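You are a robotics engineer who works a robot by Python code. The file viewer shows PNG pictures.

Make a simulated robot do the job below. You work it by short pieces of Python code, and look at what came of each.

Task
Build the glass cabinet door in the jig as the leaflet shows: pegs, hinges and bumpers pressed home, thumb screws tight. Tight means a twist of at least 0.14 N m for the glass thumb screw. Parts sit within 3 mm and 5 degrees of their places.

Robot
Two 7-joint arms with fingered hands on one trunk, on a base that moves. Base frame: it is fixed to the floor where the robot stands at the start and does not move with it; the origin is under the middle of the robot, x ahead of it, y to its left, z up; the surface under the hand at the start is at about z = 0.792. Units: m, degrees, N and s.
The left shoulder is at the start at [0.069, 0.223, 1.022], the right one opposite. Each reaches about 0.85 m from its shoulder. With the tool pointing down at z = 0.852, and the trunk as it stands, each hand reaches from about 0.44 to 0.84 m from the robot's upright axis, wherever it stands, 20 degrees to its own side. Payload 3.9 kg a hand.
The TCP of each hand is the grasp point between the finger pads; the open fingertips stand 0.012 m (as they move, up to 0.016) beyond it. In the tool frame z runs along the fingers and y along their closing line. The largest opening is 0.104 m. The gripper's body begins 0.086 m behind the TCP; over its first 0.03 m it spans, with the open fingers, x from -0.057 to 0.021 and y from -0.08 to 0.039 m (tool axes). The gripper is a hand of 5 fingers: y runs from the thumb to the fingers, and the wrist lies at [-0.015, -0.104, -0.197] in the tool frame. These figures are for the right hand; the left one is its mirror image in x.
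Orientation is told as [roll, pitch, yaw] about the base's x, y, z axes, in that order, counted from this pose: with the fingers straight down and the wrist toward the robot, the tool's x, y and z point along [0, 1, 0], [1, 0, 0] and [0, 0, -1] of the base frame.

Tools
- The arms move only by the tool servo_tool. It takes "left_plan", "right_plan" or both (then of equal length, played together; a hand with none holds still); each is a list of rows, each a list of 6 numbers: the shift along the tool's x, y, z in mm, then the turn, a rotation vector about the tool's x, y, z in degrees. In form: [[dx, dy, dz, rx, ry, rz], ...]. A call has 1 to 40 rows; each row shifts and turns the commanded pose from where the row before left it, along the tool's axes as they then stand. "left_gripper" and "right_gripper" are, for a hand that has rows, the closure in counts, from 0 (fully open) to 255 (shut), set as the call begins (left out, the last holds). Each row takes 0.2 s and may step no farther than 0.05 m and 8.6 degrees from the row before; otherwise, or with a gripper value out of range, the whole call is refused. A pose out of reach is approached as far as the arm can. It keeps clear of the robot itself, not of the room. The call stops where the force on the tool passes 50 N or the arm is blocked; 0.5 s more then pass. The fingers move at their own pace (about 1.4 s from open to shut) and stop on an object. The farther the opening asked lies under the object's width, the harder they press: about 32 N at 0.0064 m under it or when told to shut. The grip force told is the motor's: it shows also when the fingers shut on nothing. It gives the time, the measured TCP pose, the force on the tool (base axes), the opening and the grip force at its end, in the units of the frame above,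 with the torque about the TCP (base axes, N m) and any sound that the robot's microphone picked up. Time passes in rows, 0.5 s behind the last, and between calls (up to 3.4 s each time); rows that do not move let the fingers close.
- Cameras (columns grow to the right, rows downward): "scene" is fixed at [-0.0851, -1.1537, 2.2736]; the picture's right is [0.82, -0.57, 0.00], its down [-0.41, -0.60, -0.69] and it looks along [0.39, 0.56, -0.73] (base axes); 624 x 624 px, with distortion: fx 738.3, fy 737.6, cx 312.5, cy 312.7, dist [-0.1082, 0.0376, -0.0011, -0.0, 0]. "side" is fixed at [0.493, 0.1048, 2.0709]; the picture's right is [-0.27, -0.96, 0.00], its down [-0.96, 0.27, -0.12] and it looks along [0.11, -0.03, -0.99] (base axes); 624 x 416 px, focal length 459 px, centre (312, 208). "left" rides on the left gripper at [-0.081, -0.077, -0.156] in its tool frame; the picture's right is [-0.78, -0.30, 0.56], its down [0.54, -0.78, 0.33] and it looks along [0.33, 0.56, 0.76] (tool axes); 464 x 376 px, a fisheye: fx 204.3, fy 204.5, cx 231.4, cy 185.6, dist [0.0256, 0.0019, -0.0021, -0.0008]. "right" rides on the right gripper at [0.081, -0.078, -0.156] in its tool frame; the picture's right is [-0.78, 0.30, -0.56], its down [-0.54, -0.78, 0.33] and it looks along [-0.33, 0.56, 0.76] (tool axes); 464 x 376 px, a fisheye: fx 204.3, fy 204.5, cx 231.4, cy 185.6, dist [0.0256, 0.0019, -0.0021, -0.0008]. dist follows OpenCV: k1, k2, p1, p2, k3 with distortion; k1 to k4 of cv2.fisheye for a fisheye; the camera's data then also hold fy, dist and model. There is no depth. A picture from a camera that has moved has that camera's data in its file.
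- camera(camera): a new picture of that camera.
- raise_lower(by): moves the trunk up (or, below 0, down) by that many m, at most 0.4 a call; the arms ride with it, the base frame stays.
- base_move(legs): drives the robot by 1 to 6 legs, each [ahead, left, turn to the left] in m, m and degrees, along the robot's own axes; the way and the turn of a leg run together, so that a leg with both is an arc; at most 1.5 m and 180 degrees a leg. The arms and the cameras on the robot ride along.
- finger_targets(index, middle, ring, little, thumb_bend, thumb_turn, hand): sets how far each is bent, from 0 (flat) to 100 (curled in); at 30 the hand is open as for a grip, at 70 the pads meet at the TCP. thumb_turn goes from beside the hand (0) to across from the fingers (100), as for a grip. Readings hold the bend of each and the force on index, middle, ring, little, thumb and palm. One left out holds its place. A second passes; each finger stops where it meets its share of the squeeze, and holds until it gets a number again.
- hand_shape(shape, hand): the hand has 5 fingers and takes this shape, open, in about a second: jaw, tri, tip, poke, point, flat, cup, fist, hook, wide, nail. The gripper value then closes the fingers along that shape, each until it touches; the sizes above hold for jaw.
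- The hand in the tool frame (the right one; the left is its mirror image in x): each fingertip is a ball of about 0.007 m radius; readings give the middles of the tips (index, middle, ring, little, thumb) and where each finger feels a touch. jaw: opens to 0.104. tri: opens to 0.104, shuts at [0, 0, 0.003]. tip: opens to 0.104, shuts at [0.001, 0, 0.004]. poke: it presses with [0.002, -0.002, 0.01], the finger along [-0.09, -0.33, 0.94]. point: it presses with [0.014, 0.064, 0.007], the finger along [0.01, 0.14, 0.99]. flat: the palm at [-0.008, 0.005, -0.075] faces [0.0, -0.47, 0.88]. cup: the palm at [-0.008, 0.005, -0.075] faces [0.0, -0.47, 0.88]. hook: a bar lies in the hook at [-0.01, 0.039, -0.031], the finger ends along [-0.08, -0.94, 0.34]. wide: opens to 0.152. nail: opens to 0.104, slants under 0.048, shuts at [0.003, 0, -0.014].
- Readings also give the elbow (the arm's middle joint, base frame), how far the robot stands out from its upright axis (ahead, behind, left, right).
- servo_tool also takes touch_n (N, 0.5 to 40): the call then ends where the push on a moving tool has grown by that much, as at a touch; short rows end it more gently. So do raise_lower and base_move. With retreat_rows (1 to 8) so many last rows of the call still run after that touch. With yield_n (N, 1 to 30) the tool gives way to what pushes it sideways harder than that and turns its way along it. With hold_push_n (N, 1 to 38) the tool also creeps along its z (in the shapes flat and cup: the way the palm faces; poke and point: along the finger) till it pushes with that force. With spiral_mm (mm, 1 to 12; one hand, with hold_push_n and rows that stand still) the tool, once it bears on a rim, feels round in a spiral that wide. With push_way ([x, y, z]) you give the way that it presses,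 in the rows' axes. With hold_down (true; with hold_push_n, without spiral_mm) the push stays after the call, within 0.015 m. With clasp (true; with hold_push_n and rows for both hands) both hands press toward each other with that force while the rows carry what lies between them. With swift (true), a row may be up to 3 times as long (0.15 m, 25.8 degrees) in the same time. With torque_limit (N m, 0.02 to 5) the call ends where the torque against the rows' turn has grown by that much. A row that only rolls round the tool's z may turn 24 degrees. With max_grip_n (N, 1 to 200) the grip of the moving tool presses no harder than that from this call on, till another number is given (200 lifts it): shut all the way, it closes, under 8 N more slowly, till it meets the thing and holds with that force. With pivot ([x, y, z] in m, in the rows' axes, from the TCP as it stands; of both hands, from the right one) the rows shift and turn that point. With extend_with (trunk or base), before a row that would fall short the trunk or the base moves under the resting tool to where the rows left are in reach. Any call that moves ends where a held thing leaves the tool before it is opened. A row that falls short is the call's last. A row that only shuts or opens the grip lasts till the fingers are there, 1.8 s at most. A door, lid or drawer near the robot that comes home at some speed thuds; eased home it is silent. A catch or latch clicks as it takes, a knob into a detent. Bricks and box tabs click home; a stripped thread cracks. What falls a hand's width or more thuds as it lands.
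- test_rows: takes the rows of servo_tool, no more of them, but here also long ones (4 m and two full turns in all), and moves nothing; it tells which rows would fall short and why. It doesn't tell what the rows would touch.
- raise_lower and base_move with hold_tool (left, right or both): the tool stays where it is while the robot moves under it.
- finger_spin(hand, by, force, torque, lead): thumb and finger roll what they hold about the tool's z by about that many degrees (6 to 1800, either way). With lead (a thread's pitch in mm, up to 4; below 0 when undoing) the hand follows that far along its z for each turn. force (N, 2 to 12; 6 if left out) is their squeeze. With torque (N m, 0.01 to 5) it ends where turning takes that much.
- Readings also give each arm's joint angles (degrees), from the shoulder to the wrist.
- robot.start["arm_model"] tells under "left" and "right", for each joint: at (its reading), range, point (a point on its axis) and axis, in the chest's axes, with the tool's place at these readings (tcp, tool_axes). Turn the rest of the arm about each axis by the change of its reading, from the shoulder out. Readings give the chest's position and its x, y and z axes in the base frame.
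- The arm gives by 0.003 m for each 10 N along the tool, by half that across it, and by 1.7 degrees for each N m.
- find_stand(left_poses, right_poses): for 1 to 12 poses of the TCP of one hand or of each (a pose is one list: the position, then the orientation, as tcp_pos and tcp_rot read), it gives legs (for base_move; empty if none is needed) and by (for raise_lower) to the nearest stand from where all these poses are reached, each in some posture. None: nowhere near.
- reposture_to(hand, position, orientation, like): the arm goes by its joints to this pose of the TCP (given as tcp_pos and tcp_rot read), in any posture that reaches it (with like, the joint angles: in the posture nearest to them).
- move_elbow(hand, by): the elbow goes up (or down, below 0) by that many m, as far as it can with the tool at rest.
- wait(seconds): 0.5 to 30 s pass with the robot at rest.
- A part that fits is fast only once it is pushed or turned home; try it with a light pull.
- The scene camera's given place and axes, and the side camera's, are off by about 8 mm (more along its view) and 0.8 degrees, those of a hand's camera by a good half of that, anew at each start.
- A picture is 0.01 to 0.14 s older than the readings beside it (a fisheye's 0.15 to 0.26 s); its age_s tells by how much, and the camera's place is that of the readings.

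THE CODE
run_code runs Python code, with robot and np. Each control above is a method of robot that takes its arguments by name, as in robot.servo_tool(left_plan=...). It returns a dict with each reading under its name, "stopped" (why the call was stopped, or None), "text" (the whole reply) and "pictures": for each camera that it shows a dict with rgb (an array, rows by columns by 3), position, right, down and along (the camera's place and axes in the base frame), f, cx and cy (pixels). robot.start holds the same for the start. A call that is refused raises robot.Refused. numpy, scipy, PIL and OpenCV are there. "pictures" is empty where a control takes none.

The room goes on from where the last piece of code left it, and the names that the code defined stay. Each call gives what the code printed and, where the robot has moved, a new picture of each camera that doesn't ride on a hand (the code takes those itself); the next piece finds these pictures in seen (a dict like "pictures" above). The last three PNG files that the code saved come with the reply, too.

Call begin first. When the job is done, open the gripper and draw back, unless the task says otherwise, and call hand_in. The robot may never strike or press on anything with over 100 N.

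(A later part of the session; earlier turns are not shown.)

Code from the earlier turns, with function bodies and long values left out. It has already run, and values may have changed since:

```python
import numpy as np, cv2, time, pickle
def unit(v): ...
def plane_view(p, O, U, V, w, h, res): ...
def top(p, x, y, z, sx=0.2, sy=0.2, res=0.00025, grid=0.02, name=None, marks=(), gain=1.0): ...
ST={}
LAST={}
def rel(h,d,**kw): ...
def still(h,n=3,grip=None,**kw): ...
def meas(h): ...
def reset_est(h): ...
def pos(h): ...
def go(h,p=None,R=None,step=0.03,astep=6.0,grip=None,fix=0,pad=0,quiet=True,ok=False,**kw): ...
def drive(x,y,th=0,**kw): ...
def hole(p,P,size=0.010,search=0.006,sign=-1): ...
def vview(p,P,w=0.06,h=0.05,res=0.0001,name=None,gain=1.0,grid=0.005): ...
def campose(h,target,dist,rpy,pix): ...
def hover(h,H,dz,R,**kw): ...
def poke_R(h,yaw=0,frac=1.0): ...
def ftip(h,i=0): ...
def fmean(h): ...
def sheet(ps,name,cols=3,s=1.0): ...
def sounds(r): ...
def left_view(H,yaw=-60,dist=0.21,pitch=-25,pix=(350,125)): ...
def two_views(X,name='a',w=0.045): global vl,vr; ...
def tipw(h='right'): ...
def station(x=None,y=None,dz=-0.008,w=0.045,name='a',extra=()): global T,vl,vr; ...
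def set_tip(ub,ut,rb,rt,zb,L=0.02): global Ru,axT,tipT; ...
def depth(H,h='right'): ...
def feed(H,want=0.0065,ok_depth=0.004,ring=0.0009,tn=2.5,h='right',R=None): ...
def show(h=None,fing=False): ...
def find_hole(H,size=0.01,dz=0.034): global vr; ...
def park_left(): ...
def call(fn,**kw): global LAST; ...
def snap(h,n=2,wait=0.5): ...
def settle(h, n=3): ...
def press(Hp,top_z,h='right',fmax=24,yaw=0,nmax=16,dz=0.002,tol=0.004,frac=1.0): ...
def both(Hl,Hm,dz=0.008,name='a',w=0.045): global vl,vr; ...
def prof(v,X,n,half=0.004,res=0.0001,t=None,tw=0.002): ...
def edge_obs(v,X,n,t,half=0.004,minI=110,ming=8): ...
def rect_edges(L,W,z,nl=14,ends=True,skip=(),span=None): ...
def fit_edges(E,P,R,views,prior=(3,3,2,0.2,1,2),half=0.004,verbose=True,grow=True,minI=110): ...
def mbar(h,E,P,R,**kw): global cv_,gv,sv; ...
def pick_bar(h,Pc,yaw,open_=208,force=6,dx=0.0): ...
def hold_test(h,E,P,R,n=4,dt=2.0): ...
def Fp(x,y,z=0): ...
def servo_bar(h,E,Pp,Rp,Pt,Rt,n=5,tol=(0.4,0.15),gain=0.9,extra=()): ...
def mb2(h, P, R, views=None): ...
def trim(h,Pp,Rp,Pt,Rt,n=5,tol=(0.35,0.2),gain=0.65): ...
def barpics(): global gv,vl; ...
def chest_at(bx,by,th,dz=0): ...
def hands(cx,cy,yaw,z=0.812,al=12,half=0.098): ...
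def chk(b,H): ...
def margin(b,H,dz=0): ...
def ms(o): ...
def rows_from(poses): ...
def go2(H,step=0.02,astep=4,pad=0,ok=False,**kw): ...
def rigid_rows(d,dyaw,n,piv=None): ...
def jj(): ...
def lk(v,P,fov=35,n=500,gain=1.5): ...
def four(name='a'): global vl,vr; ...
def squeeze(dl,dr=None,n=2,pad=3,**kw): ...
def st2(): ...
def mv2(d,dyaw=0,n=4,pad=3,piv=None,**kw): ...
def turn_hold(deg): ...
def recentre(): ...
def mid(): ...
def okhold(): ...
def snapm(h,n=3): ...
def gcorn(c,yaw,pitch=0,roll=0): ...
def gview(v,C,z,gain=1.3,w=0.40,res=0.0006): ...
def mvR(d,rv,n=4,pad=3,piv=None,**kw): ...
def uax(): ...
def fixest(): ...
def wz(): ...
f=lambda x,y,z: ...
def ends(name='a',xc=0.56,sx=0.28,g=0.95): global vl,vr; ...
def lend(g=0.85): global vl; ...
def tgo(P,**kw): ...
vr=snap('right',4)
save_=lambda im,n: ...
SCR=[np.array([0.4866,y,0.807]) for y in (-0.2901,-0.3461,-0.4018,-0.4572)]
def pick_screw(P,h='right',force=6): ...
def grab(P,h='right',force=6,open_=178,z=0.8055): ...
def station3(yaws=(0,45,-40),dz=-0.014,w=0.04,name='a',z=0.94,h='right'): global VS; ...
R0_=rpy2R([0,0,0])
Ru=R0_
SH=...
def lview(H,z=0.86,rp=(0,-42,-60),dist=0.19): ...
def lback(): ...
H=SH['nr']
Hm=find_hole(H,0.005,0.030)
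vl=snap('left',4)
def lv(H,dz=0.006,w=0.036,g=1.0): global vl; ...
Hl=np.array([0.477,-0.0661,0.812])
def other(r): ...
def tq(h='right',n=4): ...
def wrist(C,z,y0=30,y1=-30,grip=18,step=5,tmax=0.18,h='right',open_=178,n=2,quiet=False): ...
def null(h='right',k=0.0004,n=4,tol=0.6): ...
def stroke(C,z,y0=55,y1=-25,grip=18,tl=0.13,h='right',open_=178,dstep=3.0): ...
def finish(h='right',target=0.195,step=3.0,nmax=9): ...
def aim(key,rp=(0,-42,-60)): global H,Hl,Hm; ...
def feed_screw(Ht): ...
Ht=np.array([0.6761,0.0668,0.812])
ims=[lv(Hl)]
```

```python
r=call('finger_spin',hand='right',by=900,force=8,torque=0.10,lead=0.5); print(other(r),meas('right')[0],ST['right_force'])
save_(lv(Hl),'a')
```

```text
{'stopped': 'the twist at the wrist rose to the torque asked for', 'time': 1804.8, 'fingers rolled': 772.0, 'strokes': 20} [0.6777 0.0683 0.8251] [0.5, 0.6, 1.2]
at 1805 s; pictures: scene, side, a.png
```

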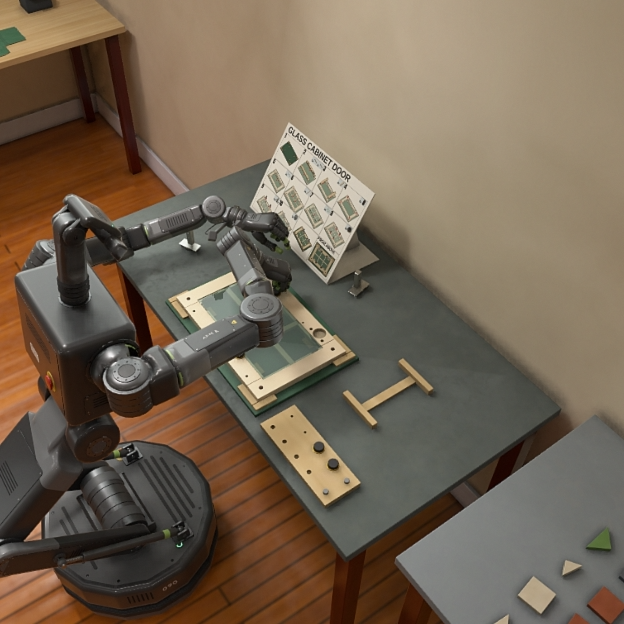

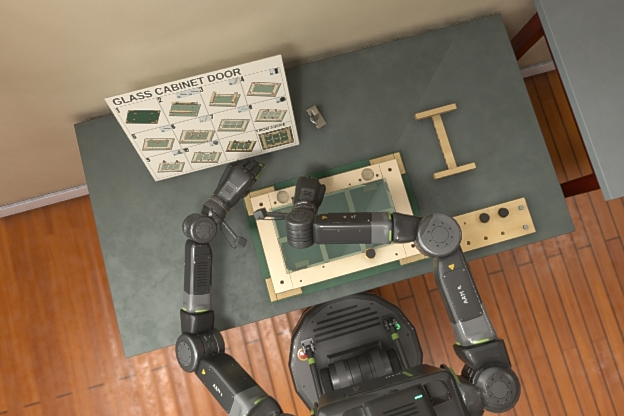

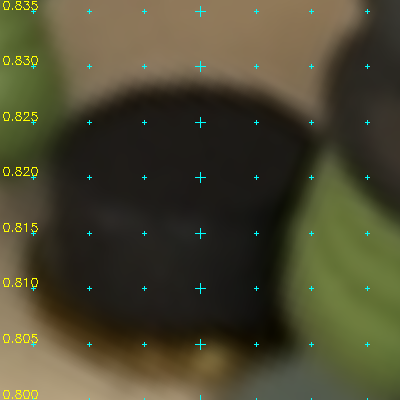

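```python
def tighten(C,z=0.8249):
    for i in range(3):
        t,st=stroke(C,z,y0=40,y1=-5,tl=0.12,dstep=1.5)
        if st or t>0.08: break
    t=finish()
    T,F=tq(n=4); print('final',T,F)
    still('right',3,grip=170); print('zero',tq(n=4)); reset_est('right')
    rel('right',[0,0,0.05],step=0.01); go('right',None,[0,0,0])
show('right'); lback()
tighten([0.6772,0.0678])
```

```text
right p=[0.6777, 0.0684, 0.8252] r=[0.4, -0.5, -25.8] F=[-0.1, -0.3, 0.6] T=[0.01, 0.01, 0.01] w=0.0327 g=0.1
stroke w 0.0199 0.0198 F0 [-1.02 -0.7   0.06] yaw 26.5 Tz 0.137 F [-2.  -3.3  0.6] [] stopped in row 10 (right hand): the torque grew by the amount asked; the commanded pose is
  23.8 Tz 0.24 [-0.3 -4.9  0.9] w 0.0197 18.4 tips x 0.0027 -0.0008 []
final [-0.015  0.     0.242] [-1.2 -5.4  0.7]
zero (array([ 0.028, -0.03 , -0.005]), array([0.2, 0.6, 0.9]))
at 1825 s; pictures: scene, side
```

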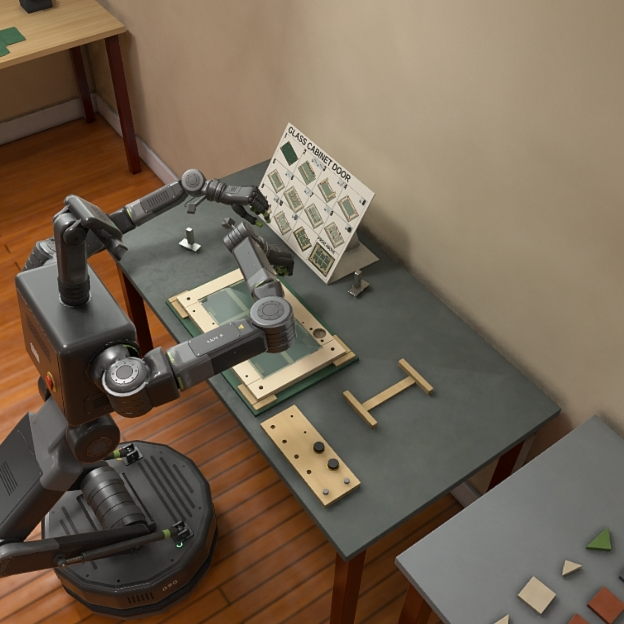

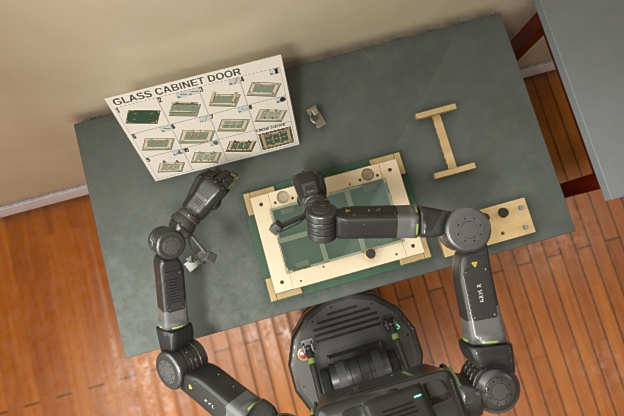

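```python
go('left',[0.60,0.24,0.98],None); go('right',[0.58,-0.10,0.92],[0,0,0])
drive(0.06,-0.07)
go('right',[0.52,-0.33,0.90],[0,0,0])
v,im=pick_screw(SCR[2]); 
def headxy(v,P):
    # centre of the head's top from its far outline (dark against the board)
    res=0.0001; im=top(v,P[0],P[1],0.807,0.05,0.05,res=res,grid=None) if False else plane_view(v,np.array([P[0],P[1],0.807]),[0,-1,0],[-1,0,0],500,500,res)
    g=np.asarray(im,float).mean(2); d=P[:2]-v['position'][:2]; a0=np.arctan2(d[1],d[0]); pts=[]
    for a in a0+np.radians(np.linspace(-45,75,13)):
        rr=np.linspace(0.007,0.018,111); xs=rr*np.cos(a); ys=rr*np.sin(a)
        from scipy.ndimage import map_coordinates
        pr=map_coordinates(g,[250-xs/res,250-ys/res],order=1); th=(pr[:15].mean()+pr[-15:].mean())/2; k=np.argmax(pr>th); pts.append([xs[k],ys[k]])
    pts=np.array(pts)
    from scipy.optimize import least_squares
    s=least_squares(lambda c:np.linalg.norm(pts-c,axis=1)-0.0122,[0,0],loss='soft_l1',f_scale=0.0003)
    return P[:2]+s.x
X=headxy(v,SCR[2]); print(X); save_(im,'b')
X=(X+SCR[2][:2])/2 if np.linalg.norm(X-SCR[2][:2])<0.003 else SCR[2][:2]
grab(X)
station3(yaws=(0,-40,30)); print(ST['right_width'],ST['right_grip_force'],LAST.get('right_touch'))
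```

```text
base [ 0.0652 -0.0723  0.6   ] [0.0817, -0.0714, 1.0652] None
[ 0.4868 -0.4018]
right p=[0.4874, -0.4014, 0.8083] r=[0.1, 0.1, -0.4] F=[0.3, -0.7, 2.1] T=[0.02, 0.07, 0.03] w=0.0314 g=0.0
   STOPPED: stopped in row 20 (right hand): the force on the tool changed by as much as was asked; the commanded pose now 
down [ 0.4867 -0.4017  0.8083] [ 0.4863 -0.4009  0.8081] [ 0.41 -0.37  2.42] [None, None, None, None, [0.0042, -0.0258, 0.012]]
w 0.0209 2.6 [-0.12  0.11 -0.1 ] [0.001, 0.0186, 0.0034] [0.0007, -0.0188, 0.003] [[0.0001, 0.0143, 0.0054], None, None, None, [-0.001, -0.0127, 0.0027]]
w 0.0232 2.6 [-0.0002, 0.0175, 0.004] [0.0007, -0.0188, 0.003] [[-0.0009, 0.0125, 0.0042], None, None, None, [-0.001, -0.0126, 0.0035]]
0.021 3.0 [[-0.0011, 0.0129, 0.0045], None, None, None, [-0.002, -0.0135, 0.0034]]
at 1868 s; pictures: scene, side, b.png, a.png
```

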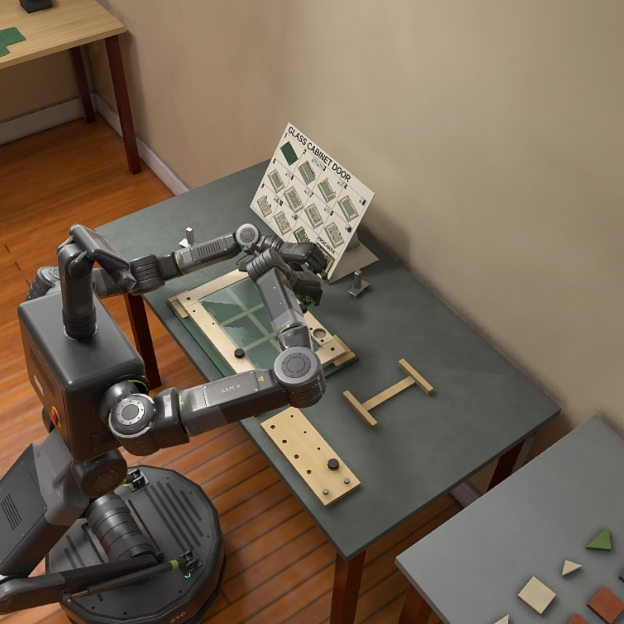

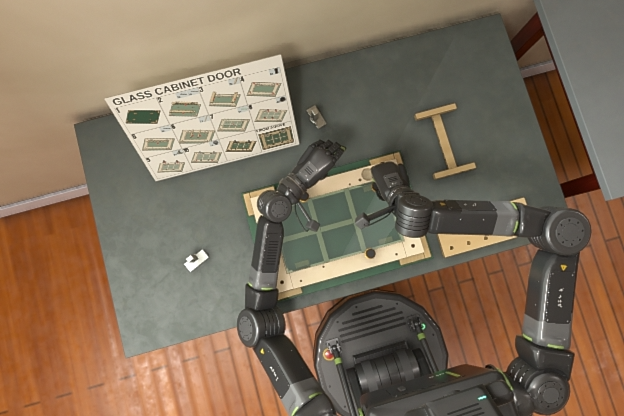

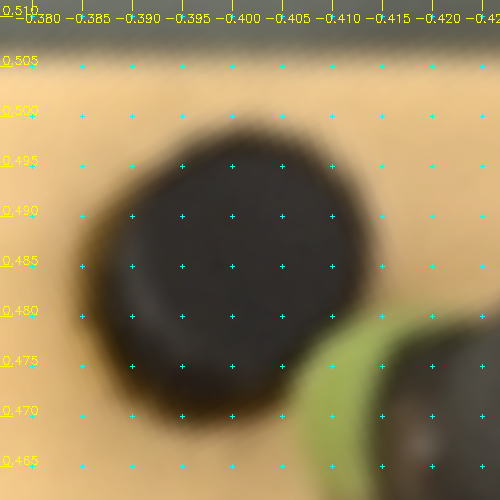

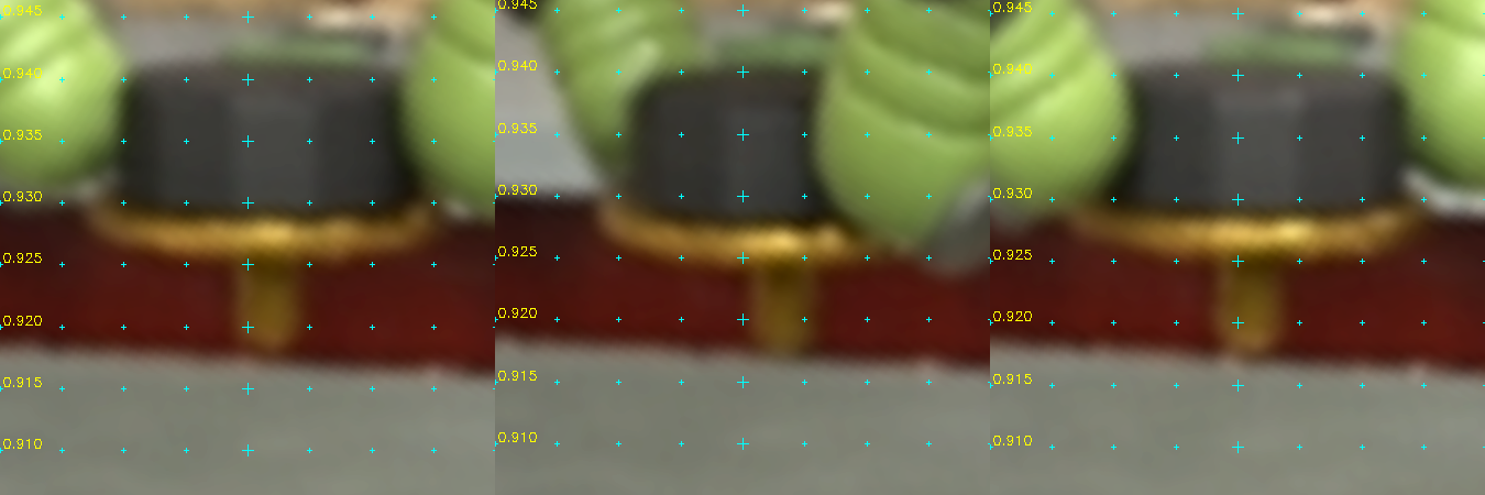

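```python
tipT=R0_.T@np.array([0.0002,-0.0018,-0.0235])
SH['fr']=SH['fr']+[0.0006,-0.0004,0]
aim('fr',(0,-42,-55))
```

```text
hole [ 0.6763 -0.0647  0.812 ] prior [ 0.6768 -0.0651  0.812 ]
left elbow [0.3691, 0.2735, 0.8943]
left sees hole [ 0.6744 -0.0628  0.812 ]
U [-0.9515 -0.3076  0.    ] tip [ 0.6767 -0.065   0.8148]
at 1885 s; pictures: scene, side, a.png
```

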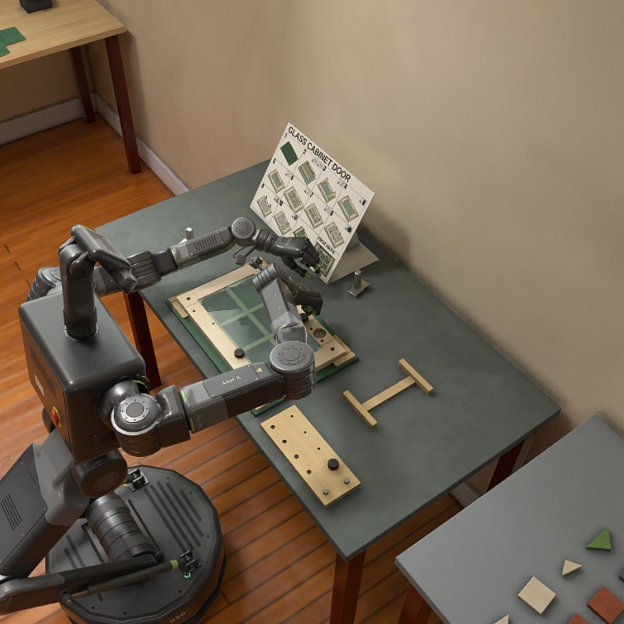

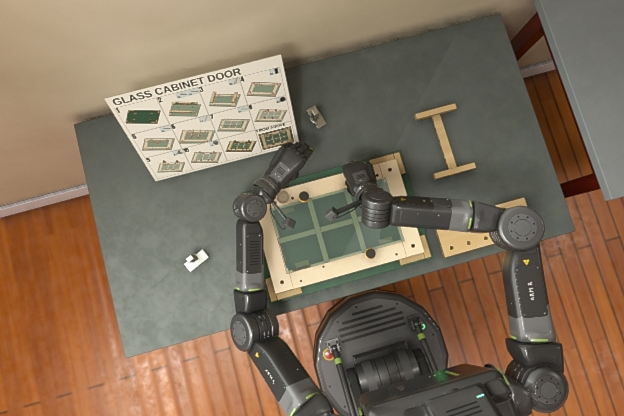

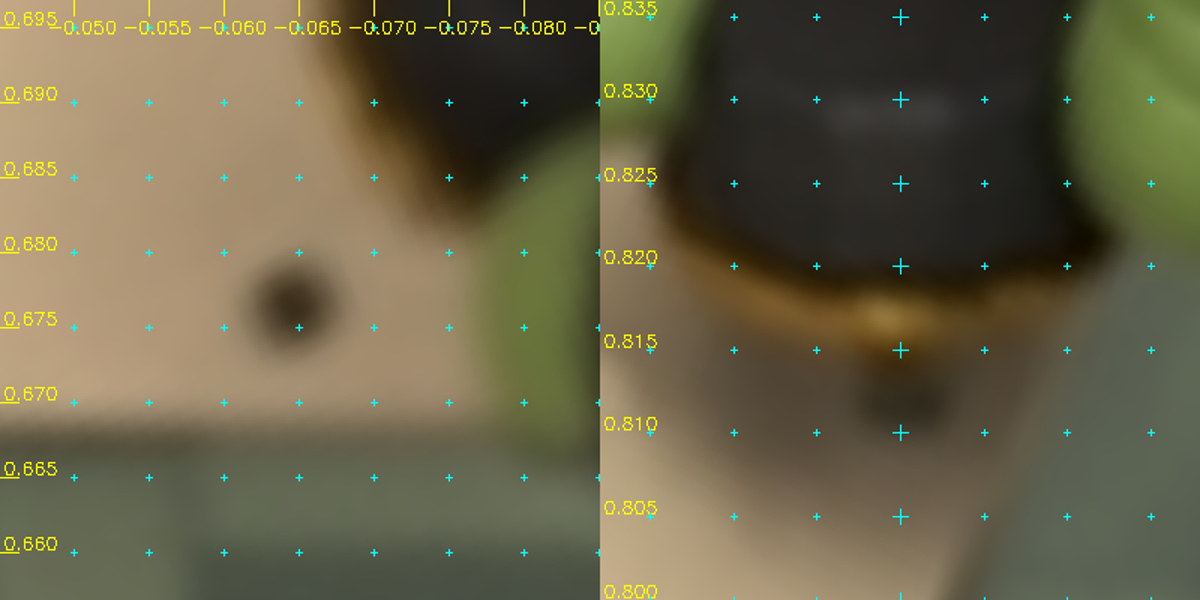

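```python
Ht=np.array([0.6761,-0.0652,0.812]); hover('right',Ht,0.0035,Ru,step=0.0006); ims=[lv(Hl)]
d=feed_screw(Ht); ims.append(lv(Hl))
if d>0.0055:
    r=call('finger_spin',hand='right',by=360,force=6,torque=0.10,lead=2.0); print(other(r),meas('right')[0],ST['right_force']); ims.append(lv(Hl))
sheet(ims,'a',3,1.2)
```

```text
right p=[0.6752, -0.0623, 0.8266] r=[0.2, 0.1, -0.1] F=[-1.1, -0.5, 2.3] T=[-0.06, 0.04, -0.06] w=0.0241 g=3.5
   STOPPED: stopped in row 25 (right hand): the force on the tool changed by as much as was asked; the commanded pose now 
depth 0.0089 [-0.92 -0.61  1.05] 0.0241 [] [ 0.6752 -0.0624  0.8266]
{'stopped': None, 'time': 1913.6, 'fingers rolled': 360.0, 'strokes': 10} [ 0.6758 -0.063   0.8269] [-0.5, 1.2, -0.4]
at 1914 s; pictures: scene, side, a.png
```

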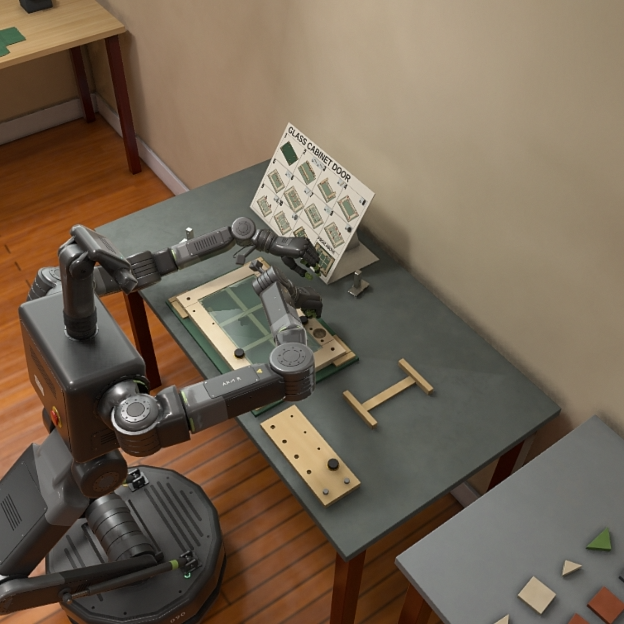

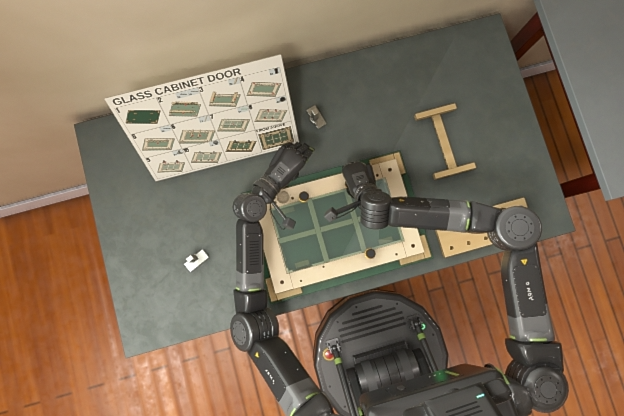

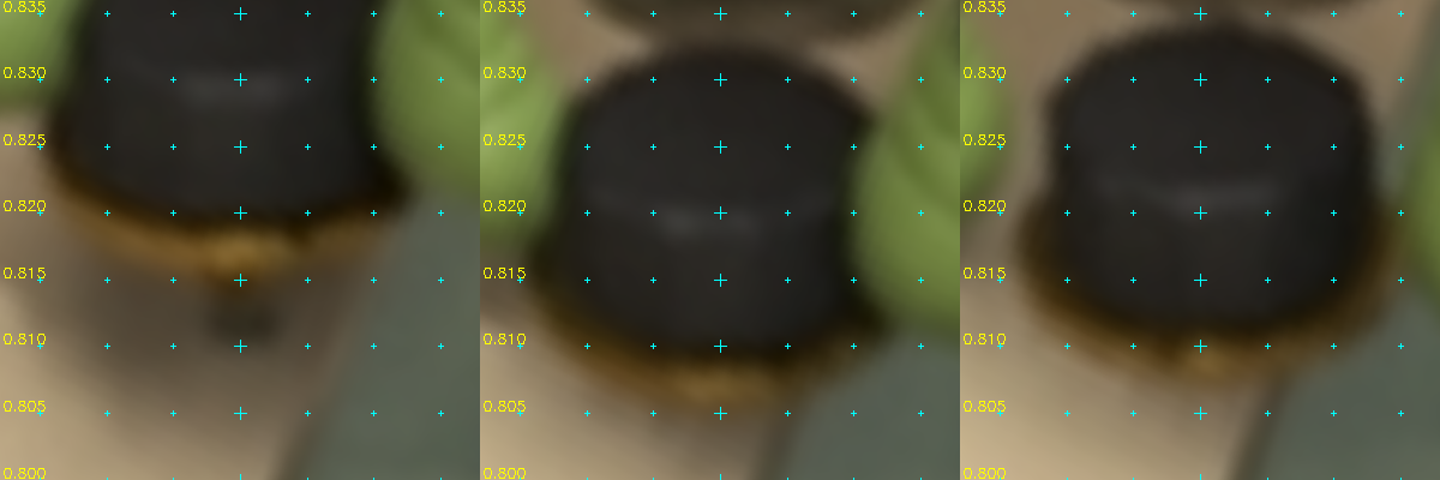

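```python
r=call('finger_spin',hand='right',by=1100,force=8,torque=0.09,lead=0.7); print(other(r),meas('right')[0],ST['right_force'])
save_(lv(Hl),'a')
def tighten(C,z=0.8249):
    for i in range(4):
        t,st=stroke(C,z,y0=40,y1=-5,tl=0.11,dstep=1.5)
        if st or t>0.08: break
    if t<0.19: t=finish(step=1.6,target=0.19,nmax=14)
    T,F=tq(n=4); print('final',T,F)
    still('right',3,grip=170); print('zero',tq(n=4)); reset_est('right')
    rel('right',[0,0,0.05],step=0.01); go('right',None,[0,0,0])
if r['stopped'] and 'torque' in r['stopped']:
    lback(); tighten([0.6760,-0.0638])
```

```text
{'stopped': 'the twist at the wrist rose to the torque asked for', 'time': 1970.8, 'fingers rolled': 757.0, 'strokes': 21} [ 0.6785 -0.0615  0.823 ] [-0.4, 0.4, 0.6]
stroke w 0.0199 0.0187 F0 [ 0.22 -0.21 -0.01] yaw 26.5 Tz 0.167 F [ 1.9 -2.6  0.1] [] stopped in row 10 (right hand): the torque grew by the amount asked; the commanded pose is
  25.3 Tz 0.222 [ 1.2 -3.6 -0.4] w 0.019 17.9 tips x 0.002 -0.0011 []
final [ 0.012 -0.015  0.227] [ 0.5 -3.8 -0.3]
zero (array([ 0.01 , -0.008,  0.012]), array([ 0.3,  0.2, -0.1]))
at 1992 s; pictures: scene, side, a.png
```

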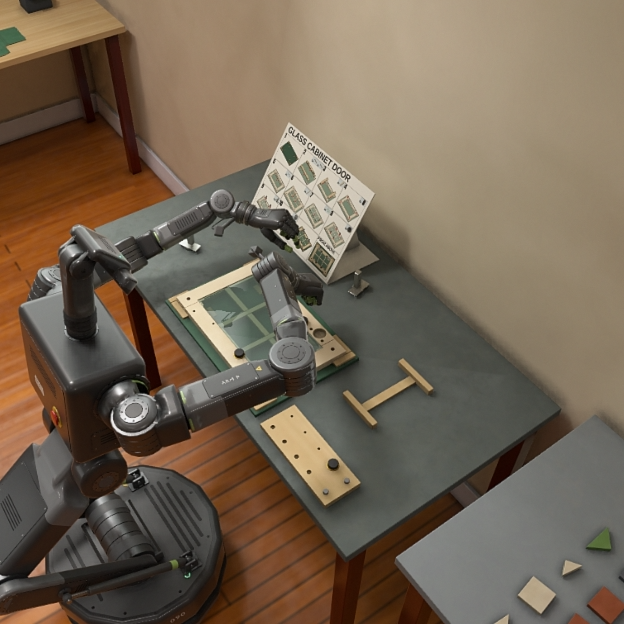

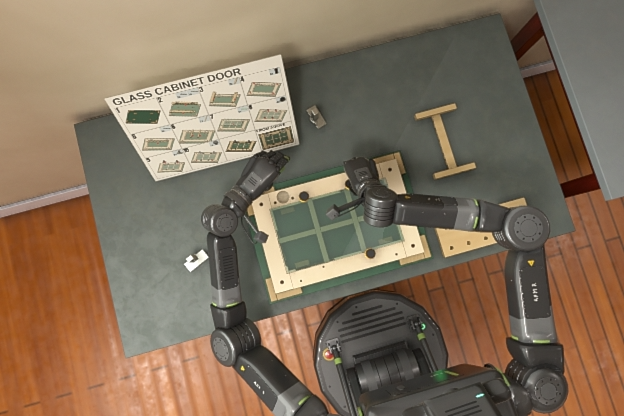

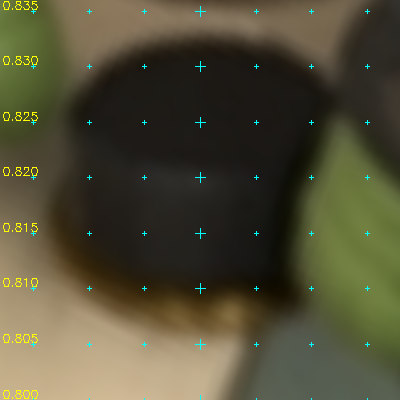

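```python
go('left',[0.60,0.22,0.98],None); go('right',[0.58,-0.15,0.92],[0,0,0])
drive(-0.01,-0.07)
go('right',[0.50,-0.38,0.90],[0,0,0])
v,im=pick_screw(SCR[3]); X=headxy(v,SCR[3]); print(X)
X=(X+SCR[3][:2])/2 if np.linalg.norm(X-SCR[3][:2])<0.003 else SCR[3][:2]
grab(X)
station3(yaws=(0,-40,30)); print(ST['right_width'],ST['right_grip_force'],LAST.get('right_touch'))
```

```text
base [-0.0118 -0.069   0.4   ] [0.0067, -0.0676, 1.0646] None
[ 0.4883 -0.4581]
right p=[0.4868, -0.4571, 0.808] r=[-0.4, -0.1, -0.1] F=[0.4, 0.2, 0.2] T=[0.01, -0.01, 0.02] w=0.0327 g=0.1
   STOPPED: stopped in row 20 (right hand): the force on the tool changed by as much as was asked; the commanded pose now 
down [ 0.4875 -0.4576  0.808 ] [ 0.4865 -0.4572  0.808 ] [-0.19  0.22  0.46] [None, None, None, None, [0.0044, -0.0271, 0.0123]]
w 0.0223 3.7 [-0.19  0.25  0.84] [0.0001, 0.0192, 0.0043] [0.0004, -0.019, 0.0031] [[-0.0015, 0.0142, 0.0047], None, None, None, [-0.0018, -0.0122, 0.0028]]
w 0.0229 2.3 [0.0001, 0.0192, 0.0043] [0.0002, -0.0175, 0.0024] [[-0.0002, 0.0144, 0.0039], None, None, None, [-0.0011, -0.0118, 0.0027]]
0.0228 3.2 [[-0.0022, 0.0138, 0.0038], None, None, None, [-0.0014, -0.0123, 0.003]]
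at 2034 s; pictures: scene, side, a.png
```

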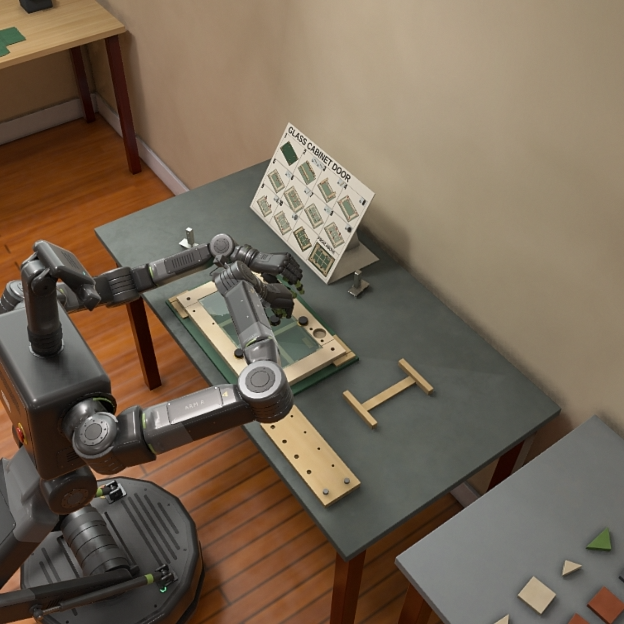

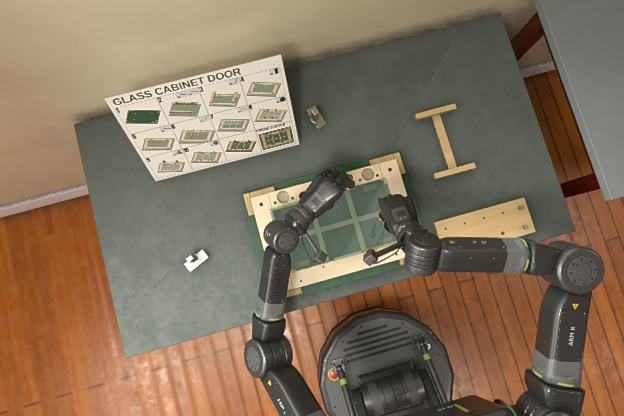

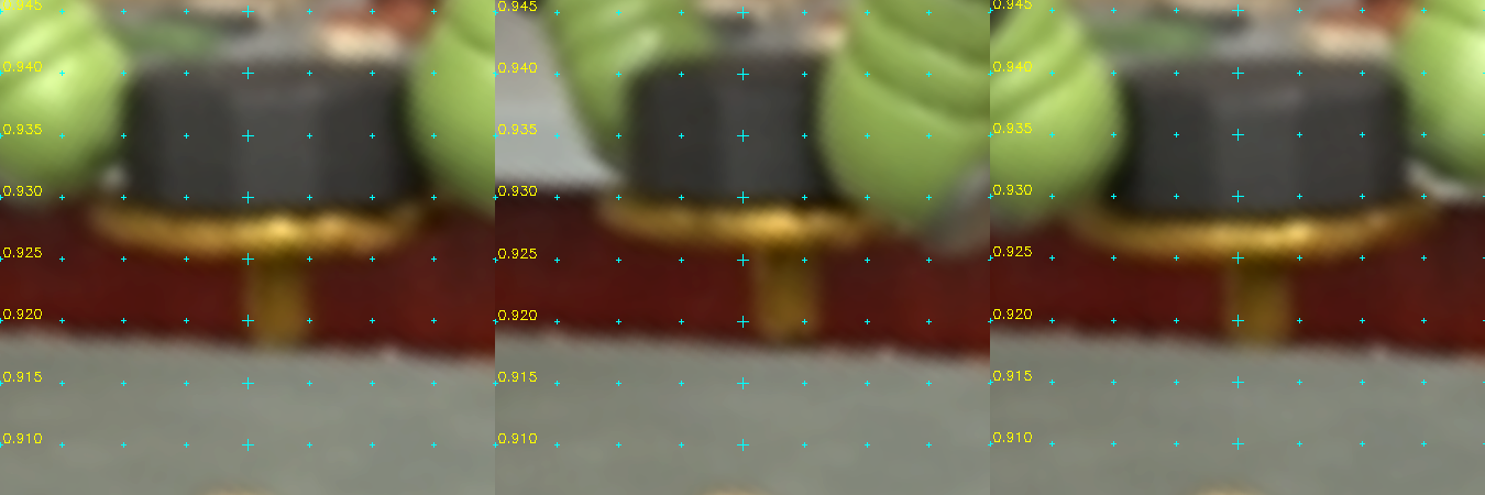

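```python
tipT=R0_.T@np.array([0.0001,-0.0016,-0.0235])
go('left',pos('left')+[-0.08,0.10,0.06],None)
drive(-0.03,0.04)
SH['nl']=SH['nl']+[0.0,0.0,0]
def aim2(key,rp=(0,-42,-60)):
    global H,Hm,Hl
    H=SH[key]; P,c,D=campose('left',H,0.19,list(rp),(350,130))
    go('left',[P[0],P[1]+0.08,0.97],list(rp))
    Hm=find_hole(H,0.005,0.030)
    lview(H,rp=rp); settle('left',2)
    v=snap('left',4); Hl=hole(v,H,0.005,0.006); print('left sees hole',Hl)
    ims=[top(vr,H[0],H[1],0.812,0.04,0.04,res=0.0001,grid=0.005)]
    hover('right',H,0.010,Ru,step=0.005); hover('right',H,0.003,Ru,step=0.001,touch_n=2)
    ims.append(lv(Hl if Hl is not None else H)); sheet(ims,'a',2,1.5)
    d=H-vl['position']; d[2]=0; print('U',np.cross(unit(d),[0,0,1]),'tip',tipw('right'))
aim2('nl')
```

```text
base [-0.0321  0.036   0.4   ] [-0.013, 0.0386, 1.0675] None
hole [0.4755 0.0673 0.812 ] prior [0.4769 0.0669 0.812 ]
left elbow [0.2161, 0.4453, 0.8643]
left sees hole [0.4755 0.0658 0.812 ]
U [-0.9734 -0.2292  0.    ] tip [0.4777 0.0667 0.815 ]
at 2053 s; pictures: scene, side, a.png
```

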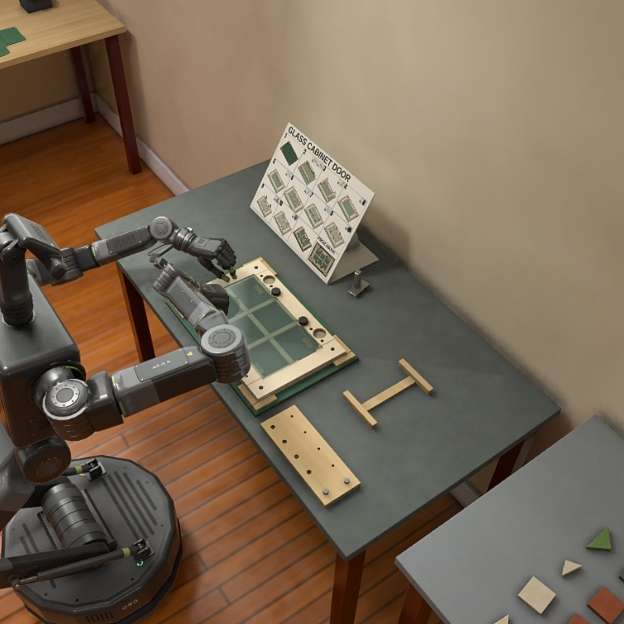

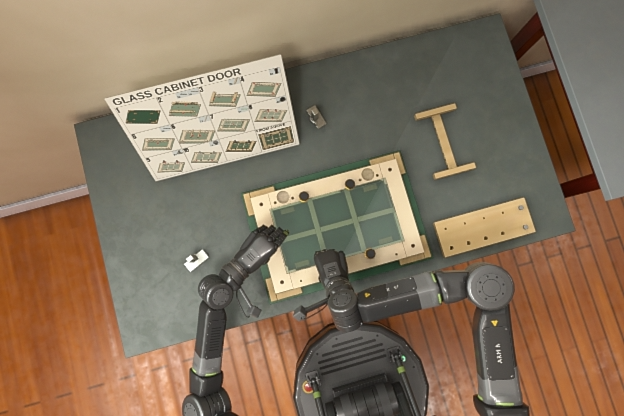

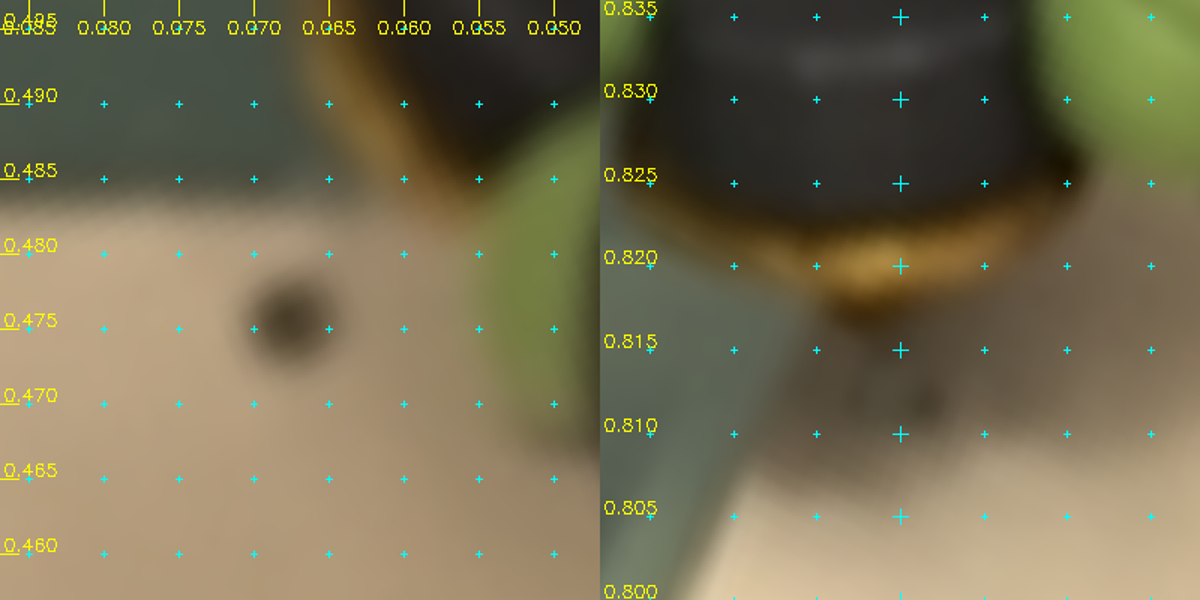

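```python
Ht=np.array([0.4756,0.0668,0.812]); hover('right',Ht,0.0030,Ru,step=0.0006); ims=[lv(Hl)]
d=feed_screw(Ht); ims.append(lv(Hl))
if d>0.0055:
    r=call('finger_spin',hand='right',by=360,force=6,torque=0.10,lead=2.0); print(other(r),meas('right')[0],ST['right_force']); ims.append(lv(Hl))
sheet(ims,'a',3,1.2)
```

```text
right p=[0.4756, 0.0683, 0.8285] r=[0.1, 0.0, -0.2] F=[-0.4, 0.0, -1.0] T=[0.01, -0.03, -0.04] w=0.0233 g=3.0
   STOPPED: stopped in row 20 (right hand): the force on the tool changed by as much as was asked; the commanded pose now 
depth 0.007 [-1.27 -0.3  -0.31] 0.0233 [] [0.4756 0.0684 0.8285]
{'stopped': None, 'time': 2081.4, 'fingers rolled': 361.0, 'strokes': 10} [0.4762 0.0692 0.826 ] [-0.2, 0.2, 0.5]
at 2082 s; pictures: scene, side, a.png
```

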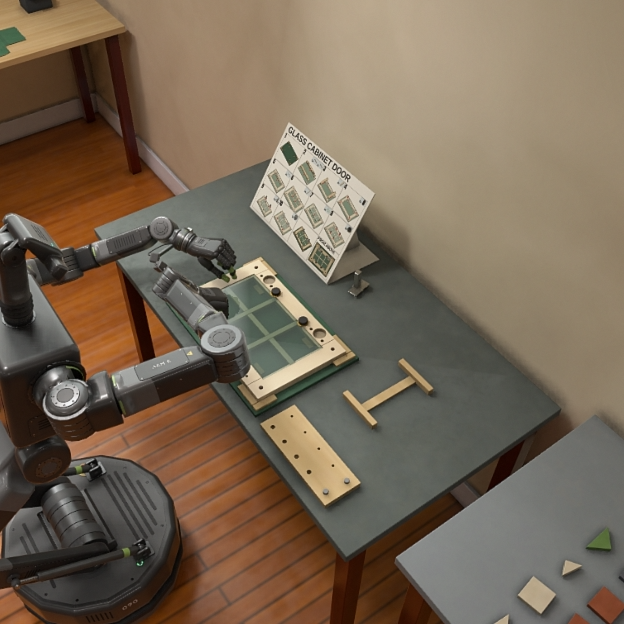

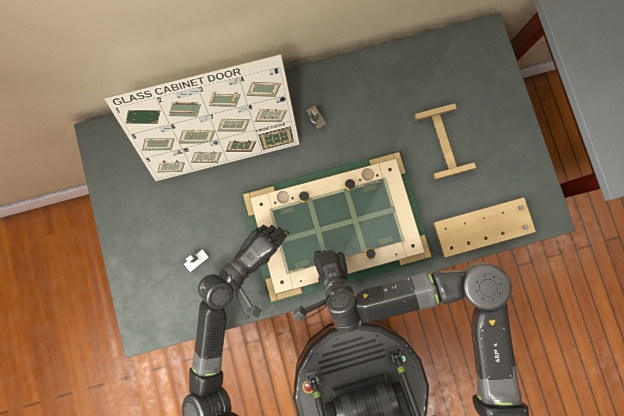

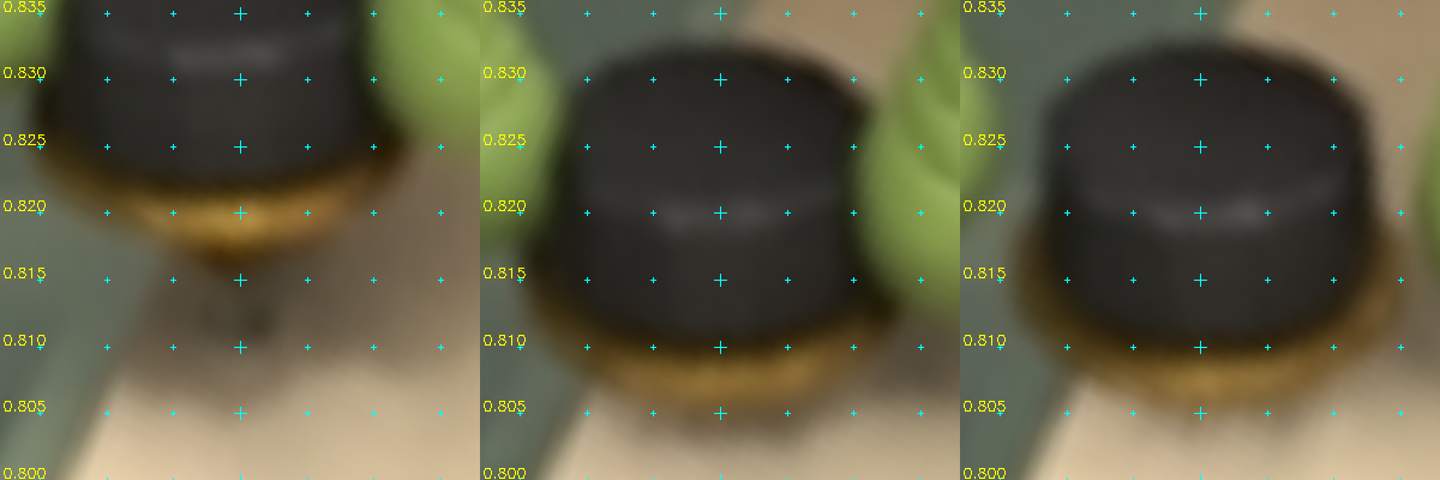

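```python
r=call('finger_spin',hand='right',by=1100,force=8,torque=0.09,lead=0.55); print(other(r),meas('right')[0],ST['right_force'])
save_(lv(Hl),'a')
if r['stopped'] and 'torque' in r['stopped']:
    lback(); tighten([0.4758,0.0676])
```

```text
{'stopped': 'the twist at the wrist rose to the torque asked for', 'time': 2133.2, 'fingers rolled': 739.0, 'strokes': 19} [0.4797 0.0701 0.8227] [-0.1, -0.3, 0.4]
stroke w 0.0217 0.021 F0 [-0.36  0.7  -0.05] yaw 31.6 Tz 0.137 F [-1.2  1.5  0.5] [] stopped in row 7 (right hand): the torque grew by the amount asked; the commanded pose is 
  30.4 Tz 0.175 [-0.2  3.3  0. ] w 0.0204 17.7 tips x -0.0004 -0.0017 []
  28.7 Tz 0.21 [1.2 3.5 0.1] w 0.0204 17.8 tips x -0.0004 -0.0016 []
final [ 0.01  -0.008  0.222] [ 0.6  3.6 -0.3]
zero (array([ 0.01 ,  0.005, -0.01 ]), array([-0.4,  0.2,  0. ]))
at 2156 s; pictures: scene, side, a.png
```

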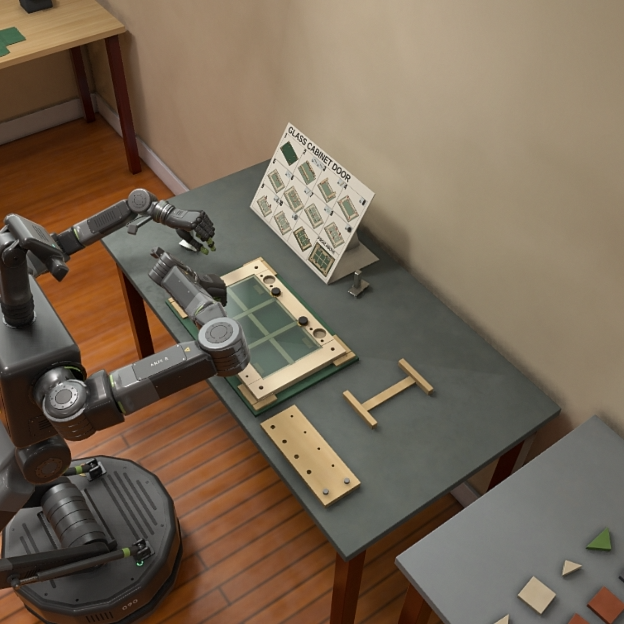

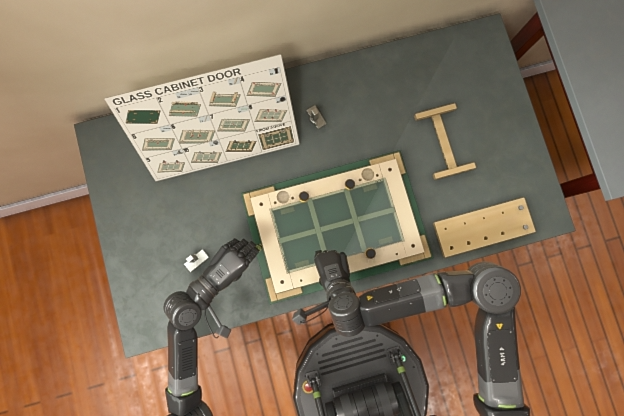

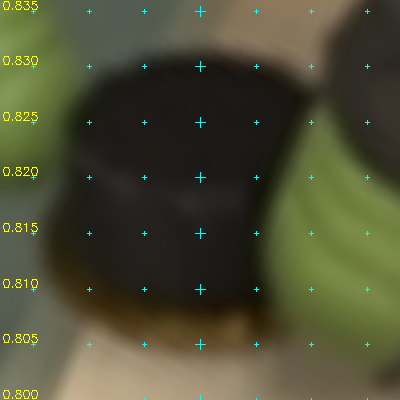

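```python
go('left',[0.52,0.30,0.99],[0,-10,0]); go('right',[0.52,-0.10,0.95],[0,0,0])
drive(0.02,0.22)
HP1=np.array([0.588,0.399,0.80])
VH=[]
for rp,off in (([0,0,0],[0.075,0.075,0.10]),([0,0,0],[0.0,0.0,0.095])):
    go('left',HP1+off+[0,0,0.03],rp); go('left',HP1+off,rp,step=0.015); settle('left',2); VH.append(snap('left',4))
go('left',[0.56,0.52,0.99],[0,0,0])
rp=[0,-40,55]; P,c,D=campose('right',HP1+[0,0,0.005],0.17,rp,(115,130)); print(P,c,D); P[2]=0.835
go('right',[P[0],P[1]-0.03,0.95],rp,grip=215); go('right',[P[0],P[1],0.86],rp,step=0.02,touch_n=4); print(ST['right_elbow']); settle('right',2); VH.append(snap('right',4))
sheet([top(VH[0],0.588,0.399,0.795,0.09,0.09,res=0.00015,grid=0.01),top(VH[1],0.588,0.399,0.795,0.09,0.09,res=0.00015,grid=0.01),vview(VH[2],HP1+[0,0,0.015],0.09,0.09,res=0.00015,gain=1.2),lk(VH[1],HP1+[0,0,0.01],25,600,1.1)],'a',2,1.0)
print([v['position'] for v in VH])
```

```text
base [0.0248 0.222  0.4   ] [0.0408, 0.2243, 1.0654] None
[0.6919 0.3342 0.7937] [0.5375 0.2461 0.8595] [ 0.2973  0.8994 -0.3206]
[0.3948, -0.0711, 1.0265]
[array([0.5909, 0.3938, 1.0504]), array([0.515 , 0.3205, 1.0432]), array([0.5376, 0.2475, 0.9251])]
at 2182 s; pictures: scene, side, a.png
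```

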